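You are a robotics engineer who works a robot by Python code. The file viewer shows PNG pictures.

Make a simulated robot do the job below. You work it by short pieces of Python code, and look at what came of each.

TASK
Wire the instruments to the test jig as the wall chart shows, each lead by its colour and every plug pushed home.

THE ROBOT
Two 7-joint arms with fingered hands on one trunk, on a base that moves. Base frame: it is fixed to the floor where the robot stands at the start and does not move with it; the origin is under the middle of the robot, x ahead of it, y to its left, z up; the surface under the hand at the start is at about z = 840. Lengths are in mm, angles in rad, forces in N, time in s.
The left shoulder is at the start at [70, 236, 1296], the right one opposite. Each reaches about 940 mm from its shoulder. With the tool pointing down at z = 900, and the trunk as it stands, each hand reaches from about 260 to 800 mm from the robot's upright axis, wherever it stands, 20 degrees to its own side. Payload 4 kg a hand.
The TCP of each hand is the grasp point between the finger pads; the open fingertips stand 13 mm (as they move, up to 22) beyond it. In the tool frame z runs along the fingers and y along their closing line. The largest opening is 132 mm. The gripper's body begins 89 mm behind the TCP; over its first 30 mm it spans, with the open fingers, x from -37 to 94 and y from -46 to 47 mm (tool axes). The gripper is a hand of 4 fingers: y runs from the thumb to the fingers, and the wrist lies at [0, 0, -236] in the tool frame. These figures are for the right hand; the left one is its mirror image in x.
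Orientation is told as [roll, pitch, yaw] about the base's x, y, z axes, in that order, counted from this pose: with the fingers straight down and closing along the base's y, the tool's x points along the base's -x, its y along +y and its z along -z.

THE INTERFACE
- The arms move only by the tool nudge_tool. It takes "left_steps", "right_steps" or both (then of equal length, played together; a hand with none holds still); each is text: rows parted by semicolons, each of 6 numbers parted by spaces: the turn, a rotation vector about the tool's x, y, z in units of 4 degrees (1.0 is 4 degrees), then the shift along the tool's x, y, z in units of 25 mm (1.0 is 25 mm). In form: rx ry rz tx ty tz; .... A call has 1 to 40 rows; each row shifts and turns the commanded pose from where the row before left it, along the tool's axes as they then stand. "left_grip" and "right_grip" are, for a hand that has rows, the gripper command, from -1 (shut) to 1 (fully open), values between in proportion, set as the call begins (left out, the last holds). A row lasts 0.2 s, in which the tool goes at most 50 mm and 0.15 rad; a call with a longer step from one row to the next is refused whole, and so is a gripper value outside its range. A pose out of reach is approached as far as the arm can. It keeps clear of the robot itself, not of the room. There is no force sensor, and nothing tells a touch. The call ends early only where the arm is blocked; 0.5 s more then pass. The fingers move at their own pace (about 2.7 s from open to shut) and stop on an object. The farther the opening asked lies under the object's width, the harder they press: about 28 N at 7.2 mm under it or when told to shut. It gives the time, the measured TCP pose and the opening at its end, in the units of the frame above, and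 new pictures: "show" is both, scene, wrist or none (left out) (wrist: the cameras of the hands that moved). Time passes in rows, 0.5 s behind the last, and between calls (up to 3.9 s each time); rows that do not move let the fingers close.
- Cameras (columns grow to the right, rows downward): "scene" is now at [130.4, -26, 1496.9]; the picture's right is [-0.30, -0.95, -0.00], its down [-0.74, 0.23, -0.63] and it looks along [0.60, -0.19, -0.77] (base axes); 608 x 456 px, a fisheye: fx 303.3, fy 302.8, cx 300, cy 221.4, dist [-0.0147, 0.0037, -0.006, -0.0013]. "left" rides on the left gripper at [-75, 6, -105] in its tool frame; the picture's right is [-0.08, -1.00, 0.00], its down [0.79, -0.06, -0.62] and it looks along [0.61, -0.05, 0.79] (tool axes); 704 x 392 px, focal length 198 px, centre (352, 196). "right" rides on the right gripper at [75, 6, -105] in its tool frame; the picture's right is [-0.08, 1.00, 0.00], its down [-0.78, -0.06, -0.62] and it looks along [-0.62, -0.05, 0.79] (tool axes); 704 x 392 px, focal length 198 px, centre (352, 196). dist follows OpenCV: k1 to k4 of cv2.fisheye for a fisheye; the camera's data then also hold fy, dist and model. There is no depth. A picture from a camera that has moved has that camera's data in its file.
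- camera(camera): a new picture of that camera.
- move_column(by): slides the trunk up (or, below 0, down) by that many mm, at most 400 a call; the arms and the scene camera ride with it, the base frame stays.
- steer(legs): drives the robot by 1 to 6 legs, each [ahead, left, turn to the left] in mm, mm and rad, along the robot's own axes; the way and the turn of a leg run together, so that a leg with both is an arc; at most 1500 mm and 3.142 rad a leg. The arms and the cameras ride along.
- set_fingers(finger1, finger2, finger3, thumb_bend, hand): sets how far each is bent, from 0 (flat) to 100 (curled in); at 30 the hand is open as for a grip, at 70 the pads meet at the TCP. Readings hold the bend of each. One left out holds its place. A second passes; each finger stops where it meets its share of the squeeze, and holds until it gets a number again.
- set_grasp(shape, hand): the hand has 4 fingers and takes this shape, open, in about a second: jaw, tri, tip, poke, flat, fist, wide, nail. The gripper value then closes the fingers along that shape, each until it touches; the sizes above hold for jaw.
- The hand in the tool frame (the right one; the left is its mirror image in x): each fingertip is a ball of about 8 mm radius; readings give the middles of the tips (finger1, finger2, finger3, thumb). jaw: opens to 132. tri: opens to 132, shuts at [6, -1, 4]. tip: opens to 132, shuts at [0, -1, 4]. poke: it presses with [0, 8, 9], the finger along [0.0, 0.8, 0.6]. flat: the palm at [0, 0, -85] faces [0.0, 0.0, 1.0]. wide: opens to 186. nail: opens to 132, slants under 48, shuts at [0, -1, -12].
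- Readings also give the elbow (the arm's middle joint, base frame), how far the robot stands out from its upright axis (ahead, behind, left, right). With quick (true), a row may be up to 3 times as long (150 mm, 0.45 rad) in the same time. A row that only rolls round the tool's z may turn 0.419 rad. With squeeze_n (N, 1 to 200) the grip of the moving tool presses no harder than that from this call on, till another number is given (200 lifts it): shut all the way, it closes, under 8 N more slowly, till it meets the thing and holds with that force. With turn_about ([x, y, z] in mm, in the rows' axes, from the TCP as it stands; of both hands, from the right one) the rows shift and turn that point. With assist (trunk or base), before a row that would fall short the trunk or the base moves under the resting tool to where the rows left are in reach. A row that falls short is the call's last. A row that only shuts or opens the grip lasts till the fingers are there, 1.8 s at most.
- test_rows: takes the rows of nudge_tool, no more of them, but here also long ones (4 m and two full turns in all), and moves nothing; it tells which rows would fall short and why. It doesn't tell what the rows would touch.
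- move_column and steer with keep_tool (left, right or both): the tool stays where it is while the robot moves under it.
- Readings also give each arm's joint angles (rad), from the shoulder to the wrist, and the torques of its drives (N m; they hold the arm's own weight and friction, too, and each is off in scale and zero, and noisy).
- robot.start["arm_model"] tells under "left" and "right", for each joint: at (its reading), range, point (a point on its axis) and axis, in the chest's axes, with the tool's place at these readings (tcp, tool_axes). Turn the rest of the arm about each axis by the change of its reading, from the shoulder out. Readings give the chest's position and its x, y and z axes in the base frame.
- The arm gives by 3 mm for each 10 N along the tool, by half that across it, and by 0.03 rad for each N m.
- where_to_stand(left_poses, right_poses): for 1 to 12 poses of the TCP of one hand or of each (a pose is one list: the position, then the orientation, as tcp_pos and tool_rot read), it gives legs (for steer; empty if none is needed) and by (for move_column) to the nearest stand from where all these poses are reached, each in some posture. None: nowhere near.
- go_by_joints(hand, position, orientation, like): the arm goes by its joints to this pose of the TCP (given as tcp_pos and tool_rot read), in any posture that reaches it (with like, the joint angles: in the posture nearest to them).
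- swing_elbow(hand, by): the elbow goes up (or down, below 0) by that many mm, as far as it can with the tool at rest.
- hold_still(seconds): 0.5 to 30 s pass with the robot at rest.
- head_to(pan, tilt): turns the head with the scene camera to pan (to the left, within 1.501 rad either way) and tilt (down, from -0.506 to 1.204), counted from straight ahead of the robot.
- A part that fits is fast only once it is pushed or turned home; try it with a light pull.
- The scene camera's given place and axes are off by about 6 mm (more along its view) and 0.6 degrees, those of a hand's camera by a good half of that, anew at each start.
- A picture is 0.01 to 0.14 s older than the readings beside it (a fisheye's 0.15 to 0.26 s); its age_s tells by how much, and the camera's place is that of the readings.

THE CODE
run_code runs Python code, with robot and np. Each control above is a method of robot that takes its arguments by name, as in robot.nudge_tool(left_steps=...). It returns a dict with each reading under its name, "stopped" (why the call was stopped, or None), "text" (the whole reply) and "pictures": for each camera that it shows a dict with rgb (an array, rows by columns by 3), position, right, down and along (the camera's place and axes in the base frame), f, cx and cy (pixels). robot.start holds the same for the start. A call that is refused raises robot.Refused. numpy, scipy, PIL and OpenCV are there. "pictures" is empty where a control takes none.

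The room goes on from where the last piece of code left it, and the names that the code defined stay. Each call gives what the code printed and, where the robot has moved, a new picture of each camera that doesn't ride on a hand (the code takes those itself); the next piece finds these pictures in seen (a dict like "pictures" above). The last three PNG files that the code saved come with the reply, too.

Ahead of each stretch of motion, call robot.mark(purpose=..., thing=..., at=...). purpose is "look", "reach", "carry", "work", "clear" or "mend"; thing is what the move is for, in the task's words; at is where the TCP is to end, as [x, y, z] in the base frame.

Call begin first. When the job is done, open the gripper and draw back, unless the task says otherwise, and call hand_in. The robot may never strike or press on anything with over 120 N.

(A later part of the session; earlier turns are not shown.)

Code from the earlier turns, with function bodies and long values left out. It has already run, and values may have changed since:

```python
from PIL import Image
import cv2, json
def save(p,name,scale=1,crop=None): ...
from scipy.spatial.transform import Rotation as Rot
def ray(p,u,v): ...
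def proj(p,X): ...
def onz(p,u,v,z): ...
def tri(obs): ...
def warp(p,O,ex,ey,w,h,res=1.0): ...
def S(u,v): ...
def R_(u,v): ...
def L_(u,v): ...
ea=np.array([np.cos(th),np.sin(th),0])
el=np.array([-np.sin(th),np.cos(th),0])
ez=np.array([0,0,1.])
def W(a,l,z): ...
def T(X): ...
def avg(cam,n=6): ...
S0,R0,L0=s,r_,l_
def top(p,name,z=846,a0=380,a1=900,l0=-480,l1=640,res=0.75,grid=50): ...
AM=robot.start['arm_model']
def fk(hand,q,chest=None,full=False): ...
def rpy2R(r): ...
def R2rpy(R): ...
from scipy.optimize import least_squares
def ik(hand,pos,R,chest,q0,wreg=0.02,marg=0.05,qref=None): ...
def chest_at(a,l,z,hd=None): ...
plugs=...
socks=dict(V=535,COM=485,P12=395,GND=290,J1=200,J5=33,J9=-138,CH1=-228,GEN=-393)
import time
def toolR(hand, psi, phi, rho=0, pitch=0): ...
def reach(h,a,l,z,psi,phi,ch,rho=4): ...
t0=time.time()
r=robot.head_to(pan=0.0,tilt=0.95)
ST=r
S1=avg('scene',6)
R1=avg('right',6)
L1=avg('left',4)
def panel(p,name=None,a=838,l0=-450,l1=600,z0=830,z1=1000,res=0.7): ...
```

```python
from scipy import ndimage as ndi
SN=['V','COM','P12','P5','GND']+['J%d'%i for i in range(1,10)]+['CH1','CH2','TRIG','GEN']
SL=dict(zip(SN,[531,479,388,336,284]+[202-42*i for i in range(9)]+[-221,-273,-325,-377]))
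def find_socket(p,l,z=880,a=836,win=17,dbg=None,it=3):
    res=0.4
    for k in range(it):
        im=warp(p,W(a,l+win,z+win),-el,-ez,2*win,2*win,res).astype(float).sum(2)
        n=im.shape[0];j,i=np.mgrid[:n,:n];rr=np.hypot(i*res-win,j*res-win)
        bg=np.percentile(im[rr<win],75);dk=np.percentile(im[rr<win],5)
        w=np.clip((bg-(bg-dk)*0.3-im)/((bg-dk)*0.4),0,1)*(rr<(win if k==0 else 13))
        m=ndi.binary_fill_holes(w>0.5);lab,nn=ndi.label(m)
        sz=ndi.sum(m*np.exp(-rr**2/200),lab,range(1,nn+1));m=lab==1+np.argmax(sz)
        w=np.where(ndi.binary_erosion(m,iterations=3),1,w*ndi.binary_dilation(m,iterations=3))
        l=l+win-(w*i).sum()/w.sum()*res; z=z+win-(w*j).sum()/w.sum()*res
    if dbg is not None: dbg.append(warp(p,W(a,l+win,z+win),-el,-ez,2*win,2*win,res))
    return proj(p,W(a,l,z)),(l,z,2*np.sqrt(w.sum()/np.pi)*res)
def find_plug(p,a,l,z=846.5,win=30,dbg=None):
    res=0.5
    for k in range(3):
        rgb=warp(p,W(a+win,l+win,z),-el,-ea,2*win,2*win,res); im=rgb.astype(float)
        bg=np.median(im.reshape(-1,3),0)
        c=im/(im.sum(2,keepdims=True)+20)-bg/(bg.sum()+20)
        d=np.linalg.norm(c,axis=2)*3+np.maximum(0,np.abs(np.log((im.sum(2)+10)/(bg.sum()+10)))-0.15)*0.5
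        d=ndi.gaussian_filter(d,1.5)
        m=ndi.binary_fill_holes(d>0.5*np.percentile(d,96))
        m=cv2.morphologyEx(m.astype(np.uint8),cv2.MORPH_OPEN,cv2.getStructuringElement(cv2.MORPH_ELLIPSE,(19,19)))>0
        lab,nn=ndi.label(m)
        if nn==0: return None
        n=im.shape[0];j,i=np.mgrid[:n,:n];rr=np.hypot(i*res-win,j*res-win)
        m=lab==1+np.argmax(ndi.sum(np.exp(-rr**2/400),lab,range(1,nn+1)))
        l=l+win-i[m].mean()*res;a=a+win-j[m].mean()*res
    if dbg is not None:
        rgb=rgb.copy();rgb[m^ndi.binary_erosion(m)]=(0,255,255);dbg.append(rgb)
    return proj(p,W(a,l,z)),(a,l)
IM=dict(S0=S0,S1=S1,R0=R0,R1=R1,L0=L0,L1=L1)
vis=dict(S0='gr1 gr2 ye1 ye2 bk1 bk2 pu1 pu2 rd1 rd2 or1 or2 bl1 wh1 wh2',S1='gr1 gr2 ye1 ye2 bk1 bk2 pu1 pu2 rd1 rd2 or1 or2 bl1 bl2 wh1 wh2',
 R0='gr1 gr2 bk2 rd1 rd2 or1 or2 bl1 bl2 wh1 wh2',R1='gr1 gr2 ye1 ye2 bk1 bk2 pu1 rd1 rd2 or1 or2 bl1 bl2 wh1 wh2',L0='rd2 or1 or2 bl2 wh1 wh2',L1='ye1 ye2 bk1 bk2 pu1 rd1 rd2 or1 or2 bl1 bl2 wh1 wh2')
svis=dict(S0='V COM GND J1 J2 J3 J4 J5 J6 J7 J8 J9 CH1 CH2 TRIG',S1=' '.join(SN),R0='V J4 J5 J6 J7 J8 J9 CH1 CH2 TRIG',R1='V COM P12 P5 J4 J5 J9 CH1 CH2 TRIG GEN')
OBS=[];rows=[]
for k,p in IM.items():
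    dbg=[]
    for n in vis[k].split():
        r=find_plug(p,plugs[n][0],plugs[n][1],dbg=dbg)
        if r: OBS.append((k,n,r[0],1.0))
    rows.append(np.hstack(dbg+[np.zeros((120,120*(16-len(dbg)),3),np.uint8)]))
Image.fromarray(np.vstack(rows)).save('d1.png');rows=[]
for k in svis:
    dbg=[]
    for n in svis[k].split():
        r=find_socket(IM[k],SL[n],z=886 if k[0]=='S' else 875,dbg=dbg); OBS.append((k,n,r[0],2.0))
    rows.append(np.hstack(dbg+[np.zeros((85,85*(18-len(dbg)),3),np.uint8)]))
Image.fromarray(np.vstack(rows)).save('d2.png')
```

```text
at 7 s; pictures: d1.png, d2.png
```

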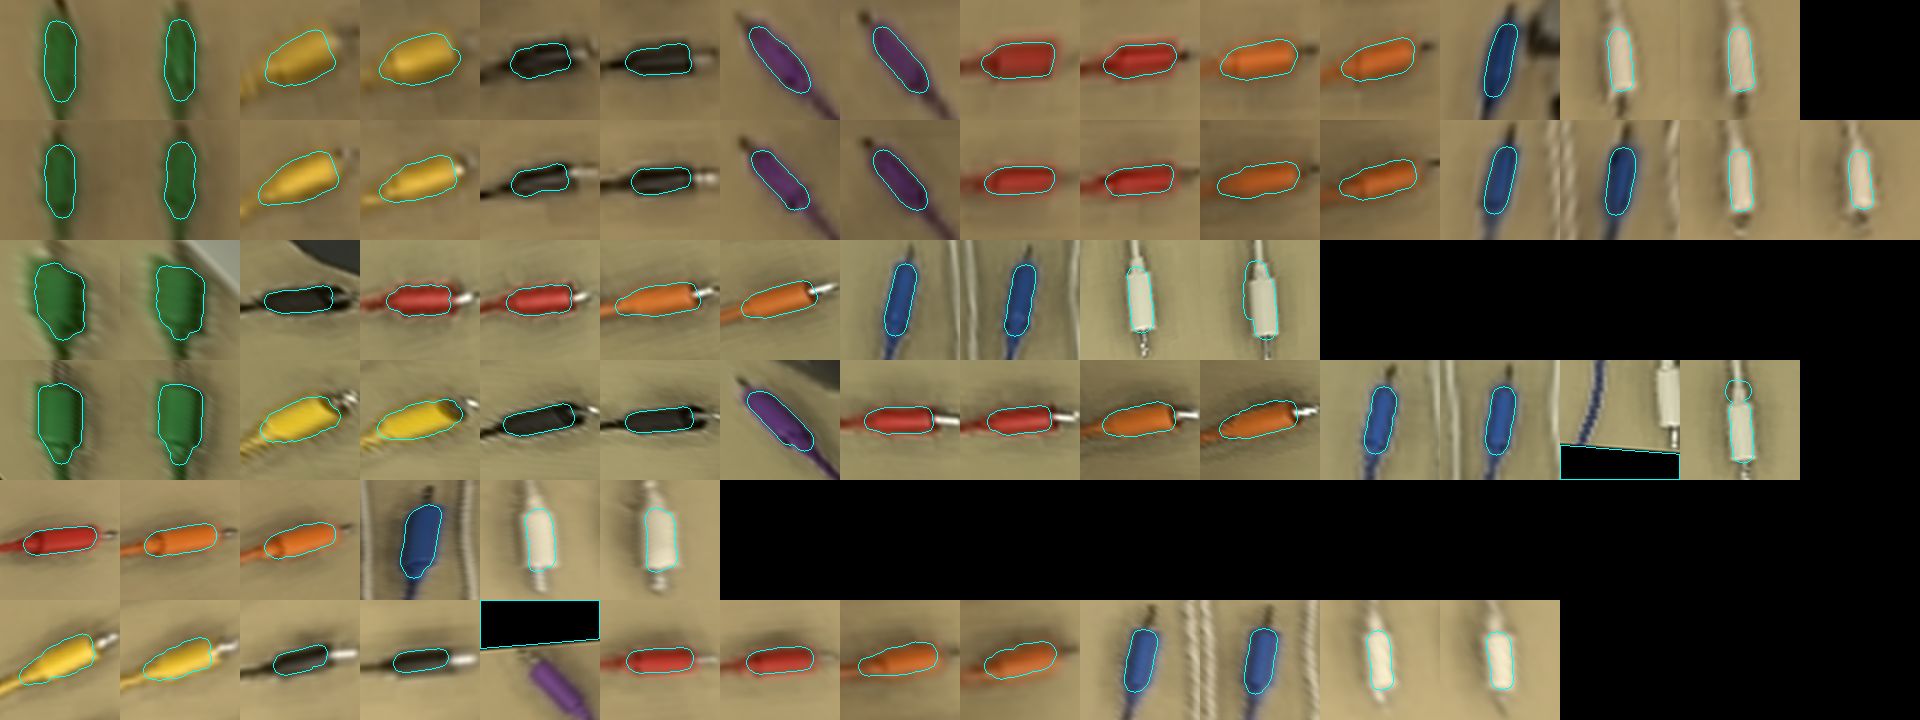

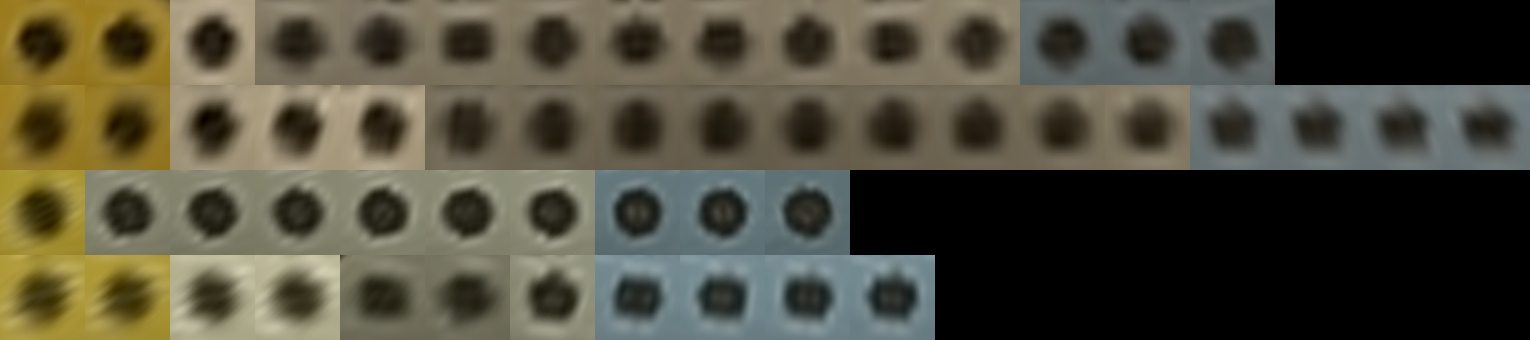

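```python
bad={('R0','wh2'),('R1','wh1'),('R1','wh2'),('L1','pu1')}
OBS=[o for o in OBS if (o[0],o[1]) not in bad]
def corr(p,c,b=None):
    # c: rotvec(3, cam frame), shift(3, cam frame), focal scale ; b: base error (a,l,yaw)
    M=np.array([p['right'],p['down'],p['along']]).T
    U,_,Vt=np.linalg.svd(M);M=U@Vt
    pos=p['position']+M@c[3:6];M=M@Rot.from_rotvec(c[:3]).as_matrix()
    if b is not None:
        Rb=Rot.from_rotvec(b[3:6]).as_matrix();pos=pos+b[:3];M=Rb@M
    q=dict(p);q.update(position=pos,right=M[:,0],down=M[:,1],along=M[:,2],f=p['f']*(1+c[6]))
    if 'fy' in p:q['fy']=p['fy']*(1+c[6])
    return q
pn=sorted({o[1] for o in OBS if o[1] in plugs})
def run(fs):
    def unpack(x):
        C=dict(S=x[0:7],R=x[7:14],L=x[14:21]);B={k:x[21+6*i:27+6*i] for i,k in enumerate(IM)};o=21+6*len(IM)
        zt,zs,a0,sl=x[o:o+4];o+=4
        X={n:W(x[o+2*i],x[o+2*i+1],zt) for i,n in enumerate(pn)};o+=2*len(pn)
        X.update({n:W(a0+sl*x[o+i],x[o+i],zs) for i,n in enumerate(SN)})
        return C,B,X,(zt,zs,a0,sl)
    def f(x):
        C,B,X,_=unpack(x);Q={k:corr(IM[k],C[k[0]],B[k]) for k in IM}
        r=[(proj(Q[k],X[n])-uv)*w/0.5 for k,n,uv,w in OBS]
        r+=[C['S']/np.array([.01,.01,.01,5,5,8,fs]),C['R']/np.array([.005,.005,.005,3,3,4,fs]),C['L']/np.array([.005,.005,.005,3,3,4,fs])]
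        r+=[B[k]/np.array([1,1,1,.002,.002,.002]) for k in IM]
        return np.concatenate(r)
    x0=np.r_[np.zeros(21+6*len(IM)),846,880,836,0,np.ravel([plugs[n][:2] for n in pn]),[SL[n] for n in SN]]
    r=least_squares(f,x0,loss='soft_l1',x_scale='jac',max_nfev=30)
    C,B,X,g=unpack(r.x);print('cost',r.cost,np.round(g,3))
    for k in C:print(k,np.round(C[k][:3],4),np.round(C[k][3:6],1),round(C[k][6],4))
    for k in B:print(k,np.round(B[k][:3],1),np.round(B[k][3:],4),np.round(np.sqrt(np.mean([(r.fun[2*i:2*i+2]*.5/o[3])**2 for i,o in enumerate(OBS) if o[0]==k])),2))
    return C,B,X,g
run(1e-5);C,B,X,g=run(0.02)
print({n:np.round(T(v),1).tolist() for n,v in X.items()})
```

```text
cost 18.25600633886036 [ 8.45813e+02  8.84473e+02  8.24223e+02 -2.00000e-03]
S [-0.006   0.0126 -0.0022] [-0.7  7.5 11.3] -0.0
R [ 0.001  -0.0022 -0.0064] [ 1.  -0.3 -0.6] 0.0
L [-0.0003  0.0037  0.0015] [ 1.4  0.5 -3.3] -0.0
S0 [ 0.2  0.2 -0.3] [ 0.0001  0.0004 -0.0003] 0.15
S1 [-0.3 -0.1  0.1] [-0.0003 -0.0001  0.0001] 0.13
R0 [-0.1 -0.1 -0.2] [-0.0004  0.0006  0.0002] 0.15
R1 [0.2 0.1 0.3] [-0.0003 -0.0003  0.0001] 0.16
L0 [ 0.1 -0.1 -0.1] [-0.0001 -0.0001 -0.0001] 0.2
L1 [-0.1 -0.1  0.3] [-0.0004  0.0003  0.0002] 0.29
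cost 17.574604681528676 [ 8.44949e+02  8.83614e+02  8.26403e+02 -1.00000e-03]
S [-0.0068  0.0112 -0.0016] [-0.4  5.8 12.1] -0.0018
R [ 0.0001 -0.0012 -0.0058] [ 0.4  0.1 -1.6] 0.004
L [0.0004 0.0027 0.0015] [ 0.9  0.2 -1.7] -0.0075
S0 [ 0.1  0.2 -0.3] [ 0.0001  0.0007 -0.0002] 0.15
S1 [-0.2 -0.2  0.2] [-0.0003 -0.0004  0.    ] 0.12
R0 [-0.1 -0.2 -0.2] [-0.0005  0.0006  0.0004] 0.15
R1 [0.2 0.2 0.3] [-0.0002 -0.0005 -0.0001] 0.16
L0 [ 0.2  0.  -0. ] [-0.     -0.0005 -0.0001] 0.18
L1 [-0.2 -0.1  0.1] [-0.0002  0.0005  0.0001] 0.29
{'bk1': [587.2, 229.8, 844.9], 'bk2': [535.3, 225.1, 844.9], 'bl1': [710.3, -268.3, 844.9], 'bl2': [697.7, -322.0, 844.9], 'gr1': [743.1, 472.6, 844.9], 'gr2': [736.0, 417.7, 844.9], 'or1': [553.9, -62.9, 844.9], 'or2': [502.9, -73.9, 844.9], 'pu1': [730.8, 204.3, 844.9], 'pu2': [766.9, 168.3, 844.9], 'rd1': [661.8, -158.9, 844.9], 'rd2': [608.7, -162.4, 844.9], 'wh1': [475.8, -317.1, 844.9], 'wh2': [479.7, -370.5, 844.9], 'ye1': [676.7, 283.6, 844.9], 'ye2': [629.6, 270.0, 844.9], 'V': [826.0, 511.4, 883.6], 'COM': [826.0, 461.1, 883.6], 'P12': [826.1, 370.7, 883.6], 'P5': [826.2, 320.5, 883.6], 'GND': [826.2, 270.4, 883.6], 'J1': [826.3, 189.0, 883.6], 'J2': [826.3, 148.1, 883.6], 'J3': [826.3, 106.7, 883.6], 'J4': [826.4, 65.4, 883.6], 'J5': [826.4, 24.4, 883.6], 'J6': [826.4, -16.7, 883.6], 'J7': [826.4, -58.0, 883.6], 'J8': [826.5, -99.3, 883.6], 'J9': [826.5, -140.5, 883.6], 'CH1': [826.6, -227.0, 883.6], 'CH2': [826.6, -277.1, 883.6], 'TRIG': [826.7, -327.6, 883.6], 'GEN': [826.7, -377.9, 883.6]}
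at 7 s; pictures: none, as the robot has not moved
```

```python
C,B,X,g=run(1e-5)
CAL=dict(scene=C['S'].copy(),right=C['R'].copy(),left=C['L'].copy())
PL={n:T(X[n]) for n in pn}; SK={n:T(X[n]) for n in SN}
S0c=corr(S0,CAL['scene'])
Image.fromarray(warp(S0c,W(403,230,850),-el,-ez,330,50,0.25)).save('lab.png')
def pose(h,st=None):
    st=st or ST
    return np.array(st[h+'_tcp_pos'],float),rpy2R(st[h+'_tool_rot'])
from scipy.spatial.transform import Slerp
from scipy.interpolate import PchipInterpolator
def plan(p0,R0,wps,v=42.,w=0.125,acc=14.,vend=None,nmin=1):
    # smooth path through waypoints; returns list of poses, one per row
    Ps=[p0]+[np.array(x[0],float) for x in wps];Rs=[R0]+[x[1] for x in wps]
    k=v/w
    d=[max(np.linalg.norm(Ps[i+1]-Ps[i]),k*Rot.from_matrix(Rs[i].T@Rs[i+1]).magnitude(),1e-3) for i in range(len(wps))]
    s=np.r_[0,np.cumsum(d)]
    fp=PchipInterpolator(s,np.array([T(p) for p in Ps]));sl=Slerp(s,Rot.from_matrix(np.array(Rs)))
    u=np.linspace(0,s[-1],400);pp=fp(u);rr=sl(u)
    ds=np.maximum(np.linalg.norm(np.diff(pp,axis=0),axis=1),k*(rr[:-1].inv()*rr[1:]).magnitude())+1e-9
    L=np.r_[0,np.cumsum(ds)];Lm=(L[1:]+L[:-1])/2
    ve=np.minimum(v,np.minimum(np.sqrt(2*acc*Lm+acc**2/9),np.sqrt(2*acc*(L[-1]-Lm)+acc**2/9)))
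    t=np.r_[0,np.cumsum(ds/ve)];n=max(nmin,int(np.ceil(t[-1])))
    uu=np.clip(np.interp(np.linspace(0,t[-1],n+1)[1:],t,u),0,s[-1])
    return [(W(*fp(x)),sl(x).as_matrix()) for x in uu]
def rows_of(p0,R0,poses):
    out=[]
    for p,R in poses:
        rv=Rot.from_matrix(R0.T@R).as_rotvec()/np.radians(4);t=R0.T@(p-p0)/25
        out.append(' '.join('%.4f'%x for x in np.r_[rv,t]));p0,R0=p,R
    return out
def gval(o): return float(np.clip(-1+2*o/132,-1,1))
def tcp_for(h,P,psi,phi,rho,pitch=0,off=(0,-1,4.5)):
    R=toolR(h,psi,phi,rho,pitch);return W(*P)-R@np.array(off),R
p0,R0_=pose('right')
wp=[tcp_for('right',(680,-319,905),-10,27,4)]
rw=rows_of(p0,R0_,plan(p0,R0_,wp));print(len(rw))
print(robot.test_rows(right_steps=';'.join(rw)))
```

```text
cost 18.25600633886036 [ 8.45813e+02  8.84473e+02  8.24223e+02 -2.00000e-03]
S [-0.006   0.0126 -0.0022] [-0.7  7.5 11.3] -0.0
R [ 0.001  -0.0022 -0.0064] [ 1.  -0.3 -0.6] 0.0
L [-0.0003  0.0037  0.0015] [ 1.4  0.5 -3.3] -0.0
S0 [ 0.2  0.2 -0.3] [ 0.0001  0.0004 -0.0003] 0.15
S1 [-0.3 -0.1  0.1] [-0.0003 -0.0001  0.0001] 0.13
R0 [-0.1 -0.1 -0.2] [-0.0004  0.0006  0.0002] 0.15
R1 [0.2 0.1 0.3] [-0.0003 -0.0003  0.0001] 0.16
L0 [ 0.1 -0.1 -0.1] [-0.0001 -0.0001 -0.0001] 0.2
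L1 [-0.1 -0.1  0.3] [-0.0004  0.0003  0.0002] 0.29
12
{'stopped': None, 'text': 'right hand would fall short: row 10, 11, 12 (row 10: joint 1 at its end (1 is at the shoulder); short by 21.0 mm and 0.035 rad; another posture of the arm reaches the last pose; with assist the robot looks for a place from which the rows are in reach)\nright fingertips at the last pose, as now bent (base frame): [[551.0, -435.0, 916.0], [562.0, -473.0, 910.0], [586.0, -457.0, 937.0], [485.0, -602.0, 901.0]]', 'right hand would fall short': 'row 10, 11, 12 (row 10: joint 1 at its end (1 is at the shoulder); short by 21.0 mm and 0.035 rad; another posture of the arm reaches the last pose; with assist the robot looks for a place from which the rows are in reach)', 'right fingertips at the last pose, as now bent (base frame)': [[551.0, -435.0, 916.0], [562.0, -473.0, 910.0], [586.0, -457.0, 937.0], [485.0, -602.0, 901.0]], 'pictures': {}}
at 7 s; pictures: scene, lab.png
```

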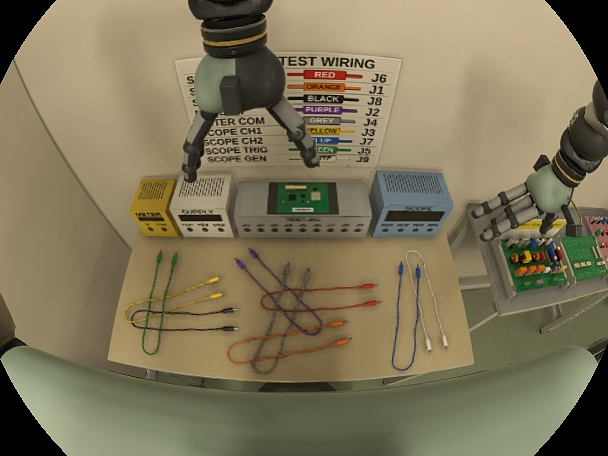

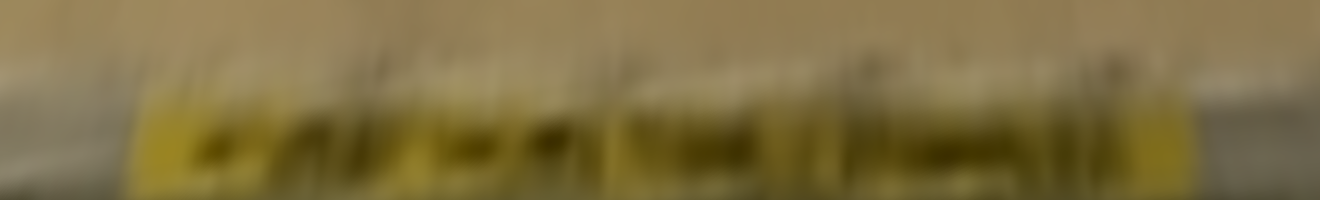

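```python
def chest(st=None):
    st=st or ST
    return np.array(st['chest position'],float),np.array(st['chest axes'],float).T
def margin(h,q):
    rg=np.array(AM[h]['range']);return np.minimum(q-rg[:,0],rg[:,1]-q)
def postures(h,pos,R,ch=None,j7=0):
    ch=ch or chest();out=[]
    for j3 in np.arange(-1.4,0.81,0.2):
        def f(q):
            p,Rt=fk(h,q,ch);return np.r_[(p-pos)/10,Rot.from_matrix(Rt@R.T).as_rotvec()*30,(q[2]-j3)*3]
        r=least_squares(f,np.array([.4,.6,j3,1.3,-.6,-.8,j7]),max_nfev=40)
        if r.cost<0.01:
            e=T(fk(h,r.x,ch,True)[2][3][0]);out.append(r.x);print(np.round(r.x,2),'marg %.2f'%margin(h,r.x).min(),'elbow',np.round(e))
    return out
print(fk('right',ST['right_joint angles'],chest())[0],ST['right_tcp_pos'])
o=postures('right',*wp[0]);print()
o=postures('right',*tcp_for('right',(800,-277,884),0,27,8));print()
o=postures('right',*tcp_for('right',(485,-317,848),-176,27,4),j7=2);print()
o=postures('left',*tcp_for('left',(740,150,930),42,27,4))
```

```text
[ 414.80423728 -544.29572371 1257.85660754] [415.0, -545.4, 1255.6]
[ 0.67  1.23 -1.4   1.91 -0.46 -0.67  0.42] marg 0.60 elbow [ 370. -512. 1333.]
[ 0.51  1.21 -1.2   1.91 -0.49 -0.68  0.37] marg 0.60 elbow [ 357. -511. 1320.]
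[ 0.35  1.19 -1.    1.91 -0.53 -0.7   0.32] marg 0.61 elbow [ 344. -508. 1306.]
[ 0.19  1.15 -0.8   1.91 -0.57 -0.72  0.26] marg 0.61 elbow [ 328. -503. 1288.]
[ 0.05  1.08 -0.6   1.9  -0.62 -0.74  0.18] marg 0.61 elbow [ 311. -494. 1267.]
[-0.07  0.98 -0.4   1.9  -0.68 -0.78  0.09] marg 0.62 elbow [ 290. -478. 1240.]
[-0.16  0.84 -0.2   1.89 -0.75 -0.84 -0.05] marg 0.62 elbow [ 267. -450. 1206.]
[-0.22  0.64 -0.    1.88 -0.82 -0.92 -0.23] marg 0.63 elbow [ 246. -404. 1167.]
[-0.23  0.4   0.2   1.88 -0.88 -1.02 -0.48] marg 0.59 elbow [ 234. -337. 1128.]
[-0.19  0.13  0.4   1.88 -0.85 -1.14 -0.82] marg 0.53 elbow [ 238. -252. 1102.]
[-0.11 -0.2   0.6   1.91 -0.54 -1.26 -1.47] marg 0.20 elbow [ 264. -143. 1100.]
[ 0.18 -0.53  0.8   1.91  0.5  -1.27 -2.79] marg -0.13 elbow [ 352.  -38. 1143.]

[ 0.83  0.95 -1.4   1.49 -0.55 -0.39  0.25] marg 0.92 elbow [ 446. -460. 1296.]
[ 0.7   0.93 -1.2   1.49 -0.6  -0.43  0.16] marg 0.86 elbow [ 432. -457. 1276.]
[ 0.58  0.9  -1.    1.48 -0.66 -0.47  0.07] marg 0.81 elbow [ 418. -451. 1255.]
[ 0.46  0.85 -0.8   1.47 -0.71 -0.53 -0.02] marg 0.76 elbow [ 404. -441. 1233.]
[ 0.35  0.77 -0.6   1.46 -0.76 -0.59 -0.14] marg 0.70 elbow [ 390. -426. 1209.]
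[ 0.27  0.68 -0.4   1.46 -0.81 -0.67 -0.27] marg 0.65 elbow [ 377. -404. 1184.]
[ 0.2   0.55 -0.2   1.45 -0.85 -0.77 -0.43] marg 0.61 elbow [ 365. -373. 1158.]
[ 0.16  0.41 -0.    1.44 -0.87 -0.88 -0.62] marg 0.59 elbow [ 356. -333. 1135.]
[ 0.14  0.24  0.2   1.45 -0.84 -1.01 -0.87] marg 0.63 elbow [ 353. -283. 1116.]
[ 0.15  0.04  0.4   1.47 -0.7  -1.14 -1.23] marg 0.44 elbow [ 356. -220. 1107.]
[ 0.23 -0.23  0.6   1.52 -0.19 -1.26 -1.96] marg 0.17 elbow [ 376. -134. 1117.]
[ 0.42 -0.41  0.8   1.5   0.47 -1.22 -2.79] marg -0.01 elbow [ 428.  -77. 1154.]

[ 0.74  0.89 -1.4   1.53 -1.5  -0.3   3.73] marg -0.73 elbow [ 442. -447. 1270.]
[ 0.62  0.87 -1.2   1.51 -1.59 -0.38  3.7 ] marg -0.70 elbow [ 427. -442. 1251.]
[ 0.5   0.83 -1.    1.48 -1.69 -0.48  3.68] marg -0.68 elbow [ 412. -434. 1231.]
[ 0.4   0.77 -0.8   1.45 -1.79 -0.59  3.67] marg -0.67 elbow [ 397. -422. 1209.]
[ 0.31  0.69 -0.6   1.41 -1.92 -0.72  3.67] marg -0.66 elbow [ 385. -403. 1187.]
[-0.09  0.48 -0.4   1.63  1.06 -2.13  0.78] marg -0.12 elbow [ 277. -345. 1129.]
[-0.16  0.36 -0.2   1.68  0.73 -2.05  0.96] marg -0.04 elbow [ 254. -314. 1117.]
[-0.2   0.24 -0.    1.71  0.32 -2.01  1.18] marg 0.00 elbow [ 240. -277. 1107.]
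[-0.19  0.1   0.2   1.72 -0.12 -2.    1.43] marg 0.01 elbow [ 241. -237. 1100.]
[-0.13 -0.02  0.4   1.7  -0.56 -2.03  1.68] marg -0.02 elbow [ 258. -199. 1096.]
[-0.04 -0.13  0.6   1.65 -0.96 -2.1   1.89] marg -0.09 elbow [ 288. -167. 1097.]
[ 0.08 -0.22  0.8   1.59 -1.27 -2.2   2.05] marg -0.20 elbow [ 323. -141. 1104.]

[ 0.64  0.17 -1.4   1.39 -4.47 -1.78  4.92] marg -3.00 elbow [ 484.  304. 1169.]
[ 0.82  0.26 -1.2   1.43 -1.67 -1.2   1.86] marg -0.21 elbow [ 533.  336. 1220.]
[ 0.39  0.31 -1.    1.67  0.37 -1.63 -0.24] marg 0.38 elbow [ 418.  357. 1138.]
[ 0.35  0.28 -0.8   1.67 -0.36 -1.63  0.3 ] marg 0.38 elbow [ 411.  351. 1133.]
[ 0.41  0.14 -0.6   1.51 -1.38 -1.67  1.1 ] marg 0.09 elbow [ 435.  307. 1138.]
[ 0.41 -0.03 -0.4   1.36 -1.88 -1.85  1.43] marg -0.41 elbow [ 438.  253. 1138.]
[ 0.36 -0.16 -0.2   1.32 -2.   -2.03  1.38] marg -0.53 elbow [ 424.  215. 1136.]
[ 0.34 -0.28 -0.    1.28 -2.1  -2.21  1.3 ] marg -0.63 elbow [ 415.  179. 1141.]
[ 0.34 -0.4   0.2   1.25 -2.19 -2.38  1.21] marg -0.72 elbow [ 411.  146. 1152.]
[ 0.37 -0.51  0.4   1.22 -2.27 -2.53  1.12] marg -0.81 elbow [ 413.  118. 1167.]
[ 0.42 -0.59  0.6   1.19 -2.35 -2.67  1.03] marg -0.89 elbow [ 419.   96. 1184.]
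[ 0.49 -0.66  0.8   1.16 -2.43 -2.79  0.94] marg -0.96 elbow [ 428.   80. 1201.]
at 7 s; pictures: none, as the robot has not moved
```

```python
SHOTS=[]
def shot(cam,n=4,tag=''):
    p=avg(cam,n);p['cam']=cam;p['tag']=tag;p['st']={k:v for k,v in ST.items() if k not in('pictures','text')};SHOTS.append(p);p['id']=len(SHOTS)-1
    return p
def cc(p): return corr(p,CAL[p['cam']])
def brief(h):
    p,R=pose(h);print(h,'t=%.1f'%ST['time_s'],'stop',ST['stopped'],'tcp',np.round(T(p),1),'open',ST[h+'_opening'],'q',np.round(ST[h+'_joint angles'],2),'chestz',ST['chest position'][2])
def go(h,wps,open_=None,squeeze=None,test=True,extra=0,**kw):
    global ST
    p0,R0=pose(h);rw=rows_of(p0,R0,plan(p0,R0,wps,**kw))+['0 0 0 0 0 0']*extra
    s=';'.join(rw)
    if test:
        t=robot.test_rows(**{h+'_steps':s})
        if 'fall short' in t['text'] and 'would fall short: none' not in t['text']: print(t['text']);raise RuntimeError('short')
    a={h+'_steps':s}
    if open_ is not None:a[h+'_grip']=gval(open_)
    if squeeze:a['squeeze_n']=squeeze
    ST=robot.nudge_tool(**a);brief(h)
    p,R=pose(h);print('  rows',len(rw),'err',np.round(T(p-wps[-1][0]),1),np.round(T(Rot.from_matrix(R@wps[-1][1].T).as_rotvec()),4))
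def mark(purpose,thing,p): robot.mark(purpose=purpose,thing=thing,at=[round(float(x)) for x in p])
t1=tcp_for('right',(640,-312,1030),-10,20,4);t2=tcp_for('right',(682,-319,900),-10,27,4)
mark('reach','blue lead, plug for SCOPE CH2',t2[0])
ST=robot.go_by_joints(hand='right',position=list(t1[0]),orientation=list(R2rpy(t1[1])),like=[-0.05,1.2,-0.5,2.1,-0.7,-0.8,0.2]);brief('right')
pa=shot('right');save(pa,'r0.png',2)
p0,R0_=pose('right');print(robot.test_rows(right_steps=';'.join(rows_of(p0,R0_,plan(p0,R0_,[t2],v=20))))['text'])
```

```text
right t=10.0 stop None tcp [ 638.8 -312.1 1032.9] open 131.8 q [ 0.47  1.32 -0.76  2.22 -1.19 -0.58  0.84] chestz 1444.8
every row is in reach
right fingertips at the last pose, as now bent (base frame): [[555.0, -435.0, 913.0], [565.0, -473.0, 906.0], [589.0, -457.0, 934.0], [489.0, -602.0, 897.0]]
at 10 s; pictures: scene, r0.png
```

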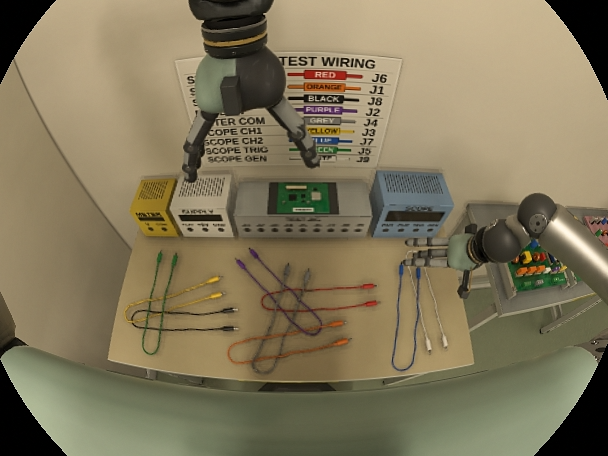

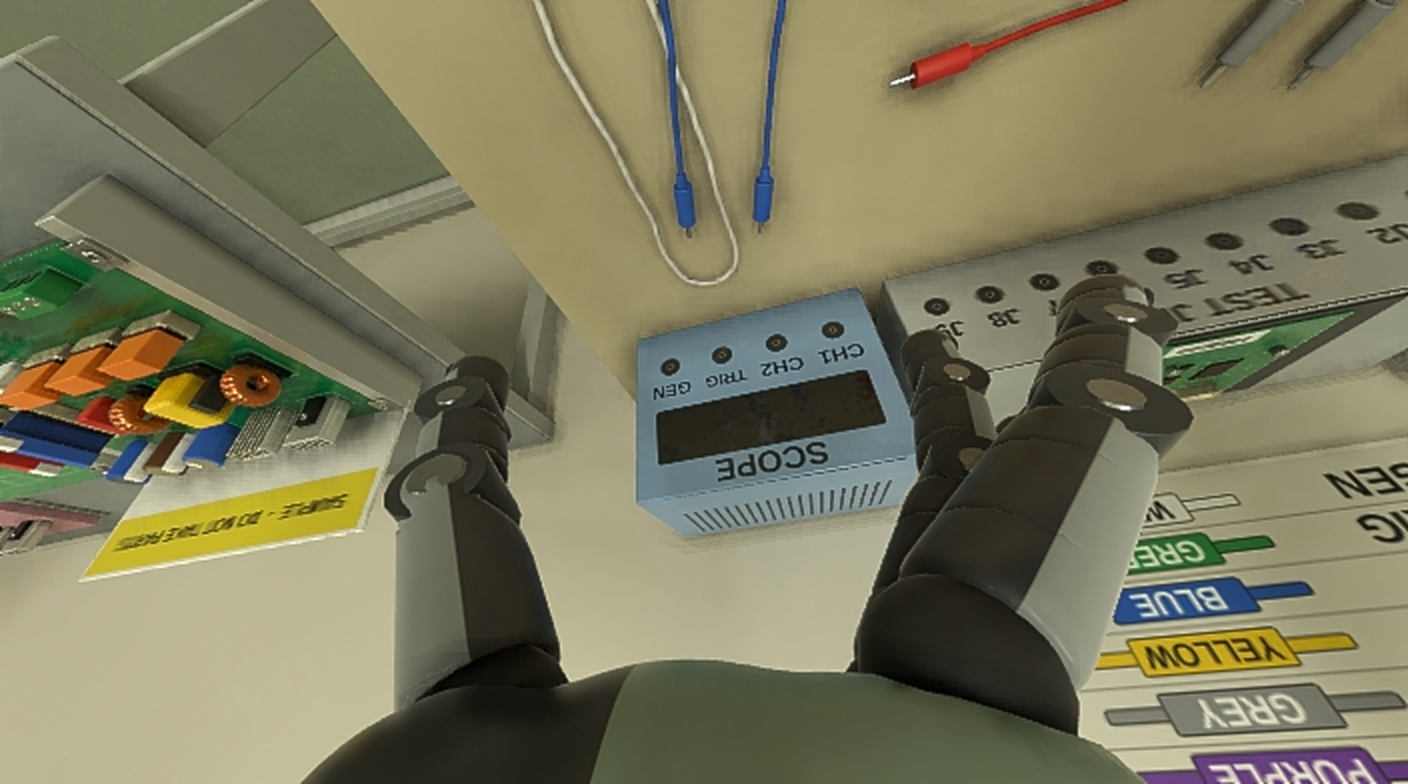

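```python
def go(h,wps,open_=None,squeeze=None,test=True,extra=0,**kw):
    global ST
    p0,R0=pose(h);rw=rows_of(p0,R0,plan(p0,R0,wps,**kw))+['0 0 0 0 0 0']*extra
    s=';'.join(rw)
    if test:
        t=robot.test_rows(**{h+'_steps':s})
        if not t['text'].startswith('every row'): print(t['text']);raise RuntimeError('short')
    a={h+'_steps':s}
    if open_ is not None:a[h+'_grip']=gval(open_)
    if squeeze:a['squeeze_n']=squeeze
    ST=robot.nudge_tool(**a);brief(h)
    p,R=pose(h);print('  rows',len(rw),'err',np.round(T(p-wps[-1][0]),1),np.round(T(Rot.from_matrix(R@wps[-1][1].T).as_rotvec()),4))
t2=tcp_for('right',(690,-320,890),-10,27,4)
go('right',[t2],open_=24,v=22,acc=8)
print(ST['right_fingertips'],ST['right_bend'])
pb=shot('right');save(pb,'r0.png',2);save(pb,'r1.png',6,(260,40,460,260))
```

```text
right t=12.2 stop None tcp [ 687.4 -318.8  895.3] open 31.7 q [ 0.27  1.13 -0.9   1.86 -0.53 -0.7   0.24] chestz 1444.8
  rows 9 err [-0.7  0.2  1.2] [-0.0014 -0.0007  0.0041]
[[22.9, 101.5, -12.4], [-0.3, 21.1, 4.6], [-23.3, 101.5, -12.0], [-0.6, -28.9, 5.1]] [2.0, 62.0, 2.0, 59.0]
at 12 s; pictures: scene, r0.png, r1.png
```

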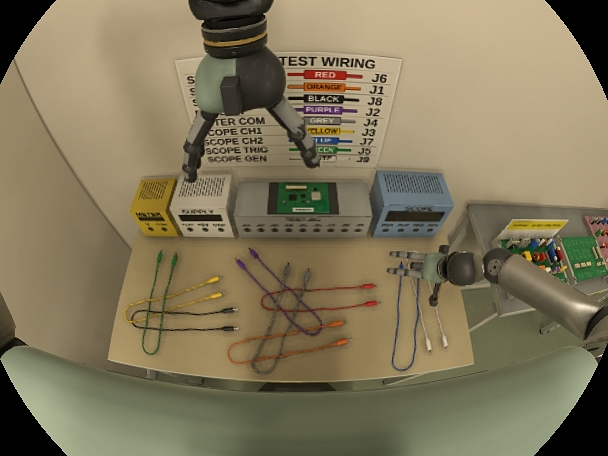

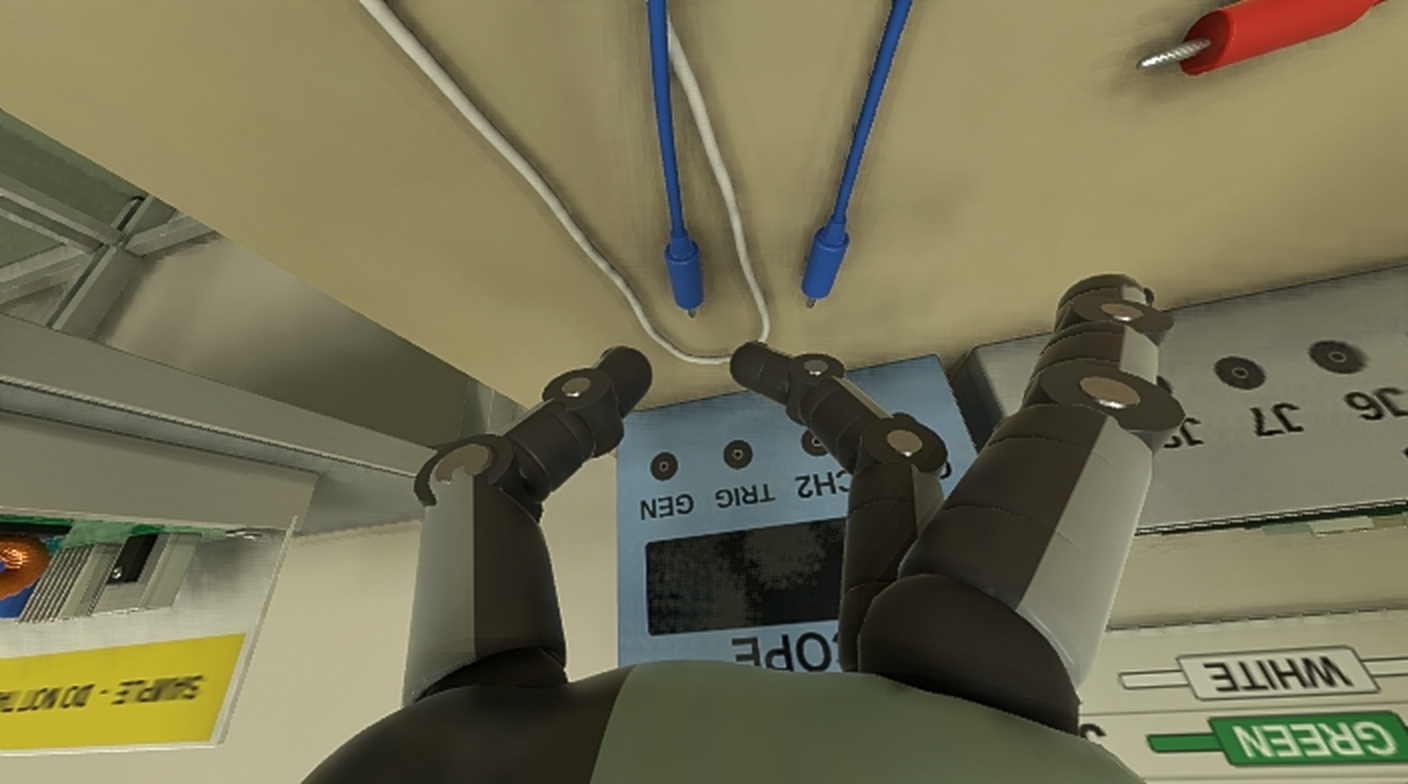

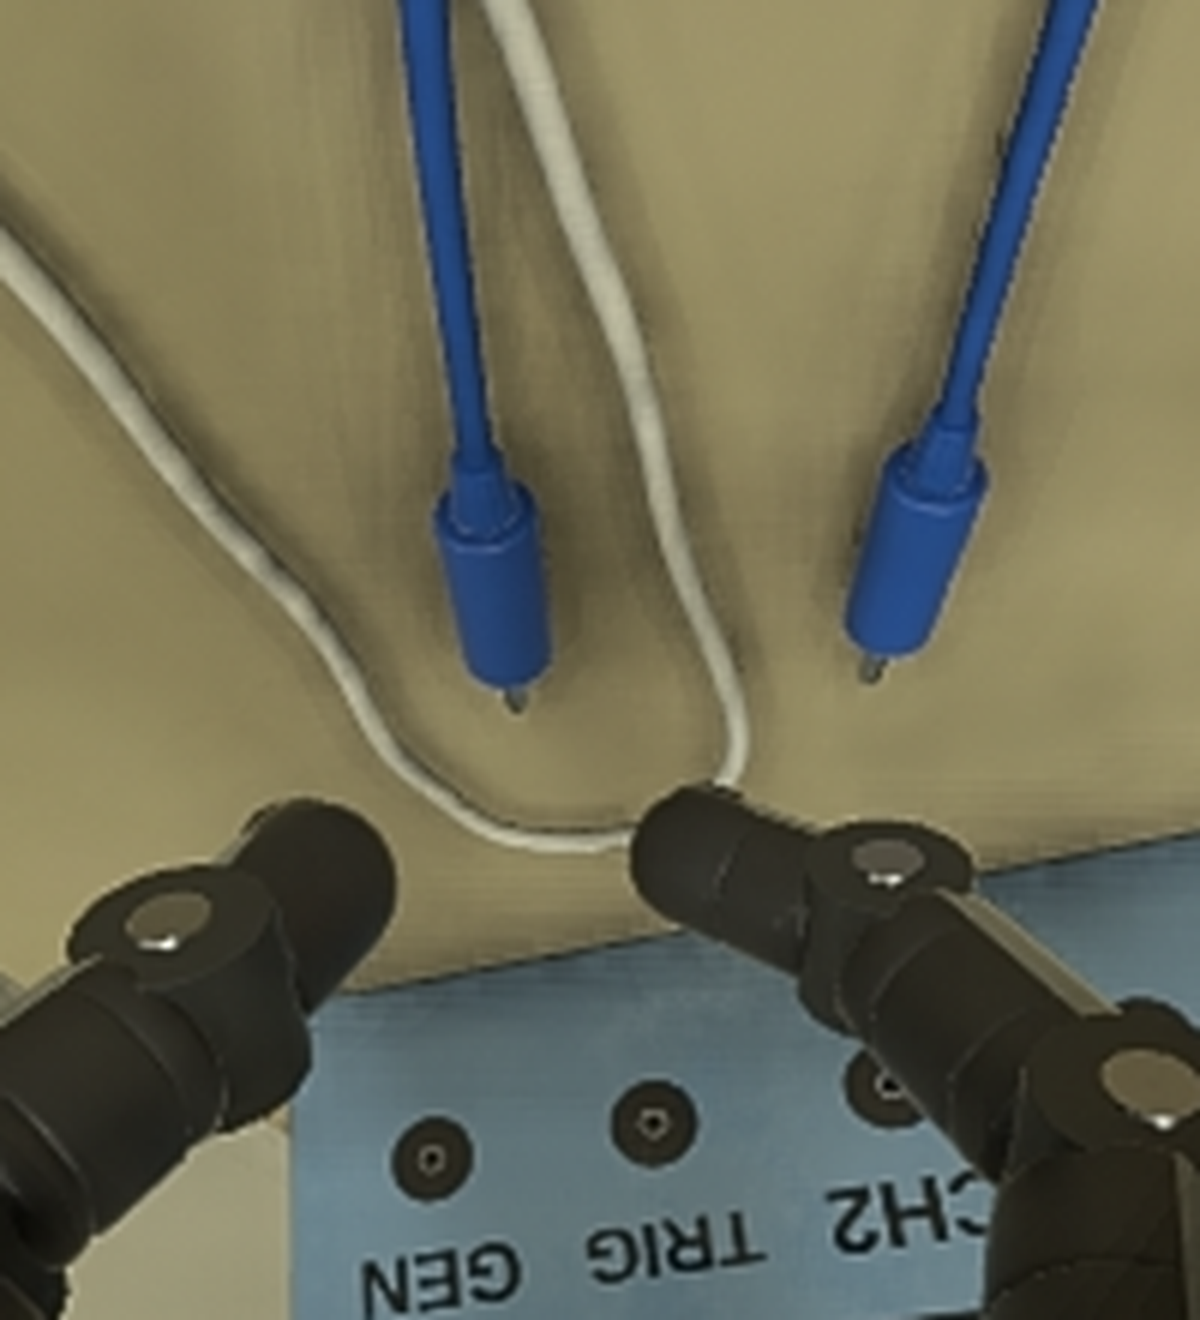

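```python
def refresh():
    global ST
    r=robot.camera(camera='right')
    return r
r=refresh();print([k for k in r if k!='pictures'][:8])
print(r['text'][:1200])
pb=shot('right',6)
def sideview(p,h,x,name=None,res=0.2,y0=-90,y1=110,z0=-70,z1=25):
    P_,R=pose(h,p['st']);q=cc(p)
    im=warp(q,P_+R@np.array([x,y0,z0]),R[:,1],R[:,2],y1-y0,z1-z0,res).copy()
    for y in range(y0,y1,10):
        cv2.line(im,(int((y-y0)/res),0),(int((y-y0)/res),im.shape[0]),(255,255,0) if y==0 else (90,160,160),1);cv2.putText(im,str(y),(int((y-y0)/res)+2,12),0,.4,(255,0,0),1)
    for z in range(z0,z1,10):
        cv2.line(im,(0,int((z-z0)/res)),(im.shape[1],int((z-z0)/res)),(255,255,0) if z==0 else (90,160,160),1);cv2.putText(im,str(z),(2,int((z-z0)/res)+12),0,.4,(255,0,0),1)
    return im
Image.fromarray(np.vstack([sideview(pb,'right',0),sideview(pb,'right',9)])).save('sv.png')
```

```text
['stopped', 'text', 'taken']
taken
at 12 s; pictures: sv.png
```

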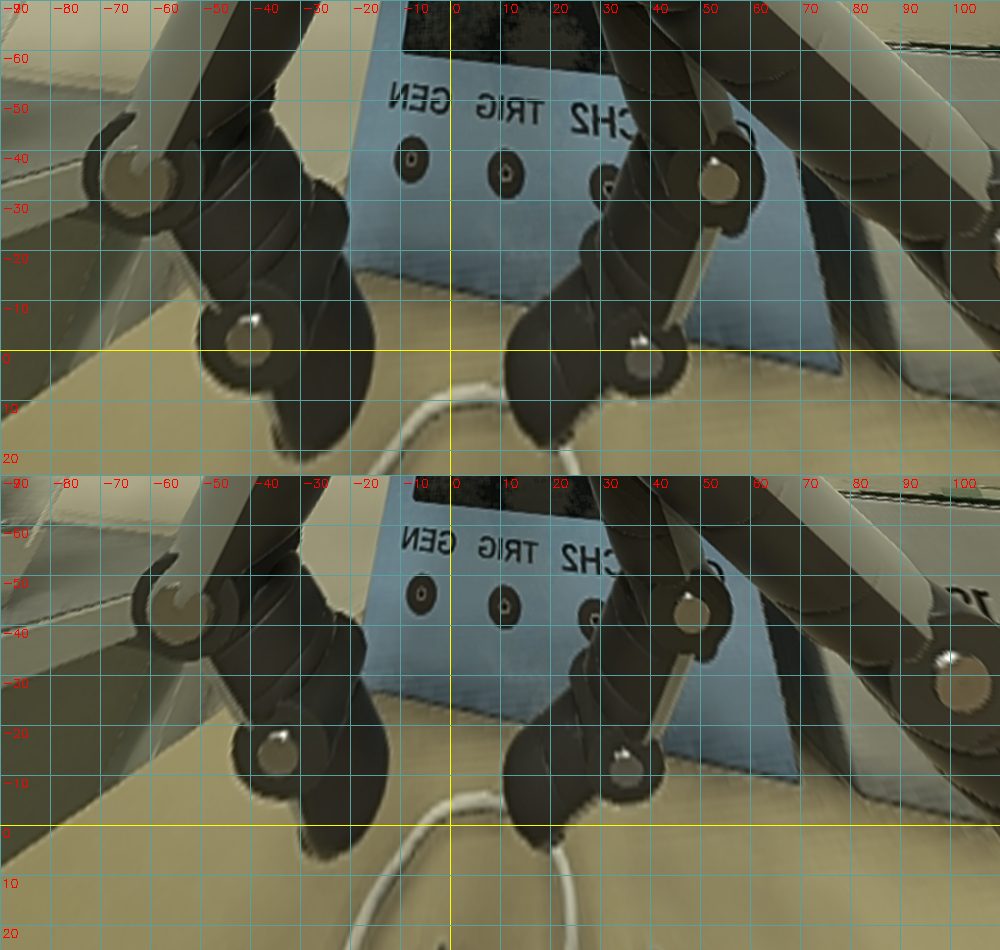

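```python
def samp(im,uv):
    return np.stack([ndi.map_coordinates(im[...,c],[uv[...,1],uv[...,0]],order=1,mode='nearest') for c in range(3)],-1)
def edge_search(im,uv,nv,rng=3.0,minc=18):
    t=np.arange(-rng-1.5,rng+1.51,0.125)
    pr=samp(im,uv[:,None,:]+t[None,:,None]*nv[:,None,:])
    g=np.linalg.norm(pr[:,12:]-pr[:,:-12],axis=2);tc=t[6:-6]
    k=np.argmax(g*np.exp(-(tc/(rng*1.3))**2),1);off=np.zeros(len(uv));w=np.zeros(len(uv))
    for i in range(len(uv)):
        c=k[i]+6;lo=max(c-10,0);hi=min(c+10,len(t)-1)
        d=pr[i,hi]-pr[i,lo];n=np.linalg.norm(d)
        if n<minc: continue
        s=np.clip((pr[i,lo:hi+1]-pr[i,lo])@d/n**2,0,1)
        off[i]=t[hi]-np.trapezoid(s,t[lo:hi+1]);w[i]=min(1,n/60)
    return off,w
def dirv(psi,pit): 
    psi=np.radians(psi);pit=np.radians(pit);return np.cos(pit)*(np.cos(psi)*ea+np.sin(psi)*el)+np.sin(pit)*ez
def cyl_outline(q,F,d,r,L,n=10,s0=0.0,s1=1.0,rear=True,front=True):
    # outline of a cylinder with front centre F, direction d
    c=q['position']-F;cp=c-(c@d)*d;D=np.linalg.norm(cp);e1=cp/D;e2=np.cross(d,e1);al=np.arccos(min(r/D,0.99))
    pts=[];tan=[];kind=[]
    for sg in(1,-1):
        nrm=np.cos(al)*e1+sg*np.sin(al)*e2
        for s in np.linspace(0.05,0.95,n):
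            pts.append(F-d*L*s+r*nrm);tan.append(d);kind.append((0,s))
    def arc(Cn,near,kd):
        for a in np.linspace(-1,1,9):
            b=a*al*0.78 if near else np.pi+a*(np.pi-al)*0.85
            pts.append(Cn+r*(np.cos(b)*e1+np.sin(b)*e2));tan.append(-np.sin(b)*e1+np.cos(b)*e2);kind.append((kd,a))
    arc(F,c@d<0,1);arc(F-d*L,(c+d*L)@d>0,2)
    pts=np.array(pts);uv=proj(q,pts);t=proj(q,pts+0.1*np.array(tan))-uv;t/=np.linalg.norm(t,axis=1,keepdims=True)
    return uv,np.stack([t[:,1],-t[:,0]],1),np.array(kind)
def overlay(p,uvs,center,half=40,sc=8,flip=False):
    x0=int(round(center[0]))-half;y0=int(round(center[1]))-half
    im=np.array(Image.fromarray(p['rgb']).crop((x0,y0,x0+2*half,y0+2*half)).resize((2*half*sc,2*half*sc),Image.BICUBIC))
    for uv,col in uvs:
        for u,v in np.atleast_2d(uv):
            cv2.circle(im,(int(round((u-x0+.5)*sc-.5)),int(round((v-y0+.5)*sc-.5))),1 if sc<7 else 2,col,-1)
    return im[::-1,::-1].copy() if flip else im
def circle_pts(q,Cn,r,n=32):
    b=np.linspace(0,2*np.pi,n,endpoint=False)[:,None];P_=Cn+r*(np.cos(b)*el+np.sin(b)*ez)
    uv=proj(q,P_);t=proj(q,P_+0.1*(-np.sin(b)*el+np.cos(b)*ez))-uv;t/=np.linalg.norm(t,axis=1,keepdims=True)
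    return uv,np.stack([t[:,1],-t[:,0]],1)
def fit_socket(p,n,sel=None,r0=None,rng=2.5):
    q=cc(p);im=p['rgb'].astype(float);x=np.array([SK[n][1],SK[n][2],r0 or 9.5]);a=SK[n][0]
    for it in range(4):
        uv,nv=circle_pts(q,W(a,x[0],x[1]),x[2]);off,w=edge_search(im,uv,nv,rng if it<2 else 1.2)
        if sel is not None:w=w*sel
        tg=uv+off[:,None]*nv
        f=lambda y:np.r_[((circle_pts(q,W(a,y[0],y[1]),y[2])[0]-tg)*nv).sum(1)*w,(y[2]-(r0 or 9.5))*(10 if r0 else 0.01)]
        r=least_squares(f,x,loss='cauchy',f_scale=0.25);x=r.x
    res=r.fun[:-1][w>0]
    return proj(q,W(a,x[0],x[1])),x,np.mean(np.abs(res)<0.3),tg[w>0]
tiles=[];SO=[]
for p,ns in[(pa,'GEN TRIG CH2 CH1 J9 J8 J7 J5 J4 J3 J2'),(pb,'GEN TRIG J7 J6')]:
    for n in ns.split():
        uv,x,ok,tg=fit_socket(p,n);print(p['id'],n,np.round(x[:2]-SK[n][1:],2),round(x[2],2),ok);SO.append((p['id'],n,uv))
        tiles.append(overlay(p,[(tg,(255,0,0)),(uv,(0,255,0))],uv,16,6))
Image.fromarray(np.vstack([np.hstack(tiles[i:i+5]) for i in(0,5,10)])).save('d1.png')
```

```text
0 GEN [-0.82 -1.35] 9.44 1.0
0 TRIG [-0.47 -1.38] 9.46 1.0
0 CH2 [-0.04 -1.16] 9.49 1.0
0 CH1 [ 0.37 -1.26] 9.37 1.0
0 J9 [ 0.59 -0.96] 9.44 1.0
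0 J8 [ 1.16 -0.88] 9.55 1.0
0 J7 [ 0.93 -0.82] 9.48 1.0
0 J5 [ 1.3  -0.77] 9.53 1.0
0 J4 [ 1.76 -0.67] 9.65 0.875
0 J3 [ 1.65 -0.63] 9.66 0.9375
0 J2 [ 1.37 -0.56] 9.56 0.875
2 GEN [ 0.38 -0.11] 9.59 1.0
2 TRIG [ 1.01 -0.09] 9.6 1.0
2 J7 [ 3.35 -0.28] 9.64 1.0
2 J6 [ 3.54 -0.34] 9.7 0.875
at 12 s; pictures: d1.png
```

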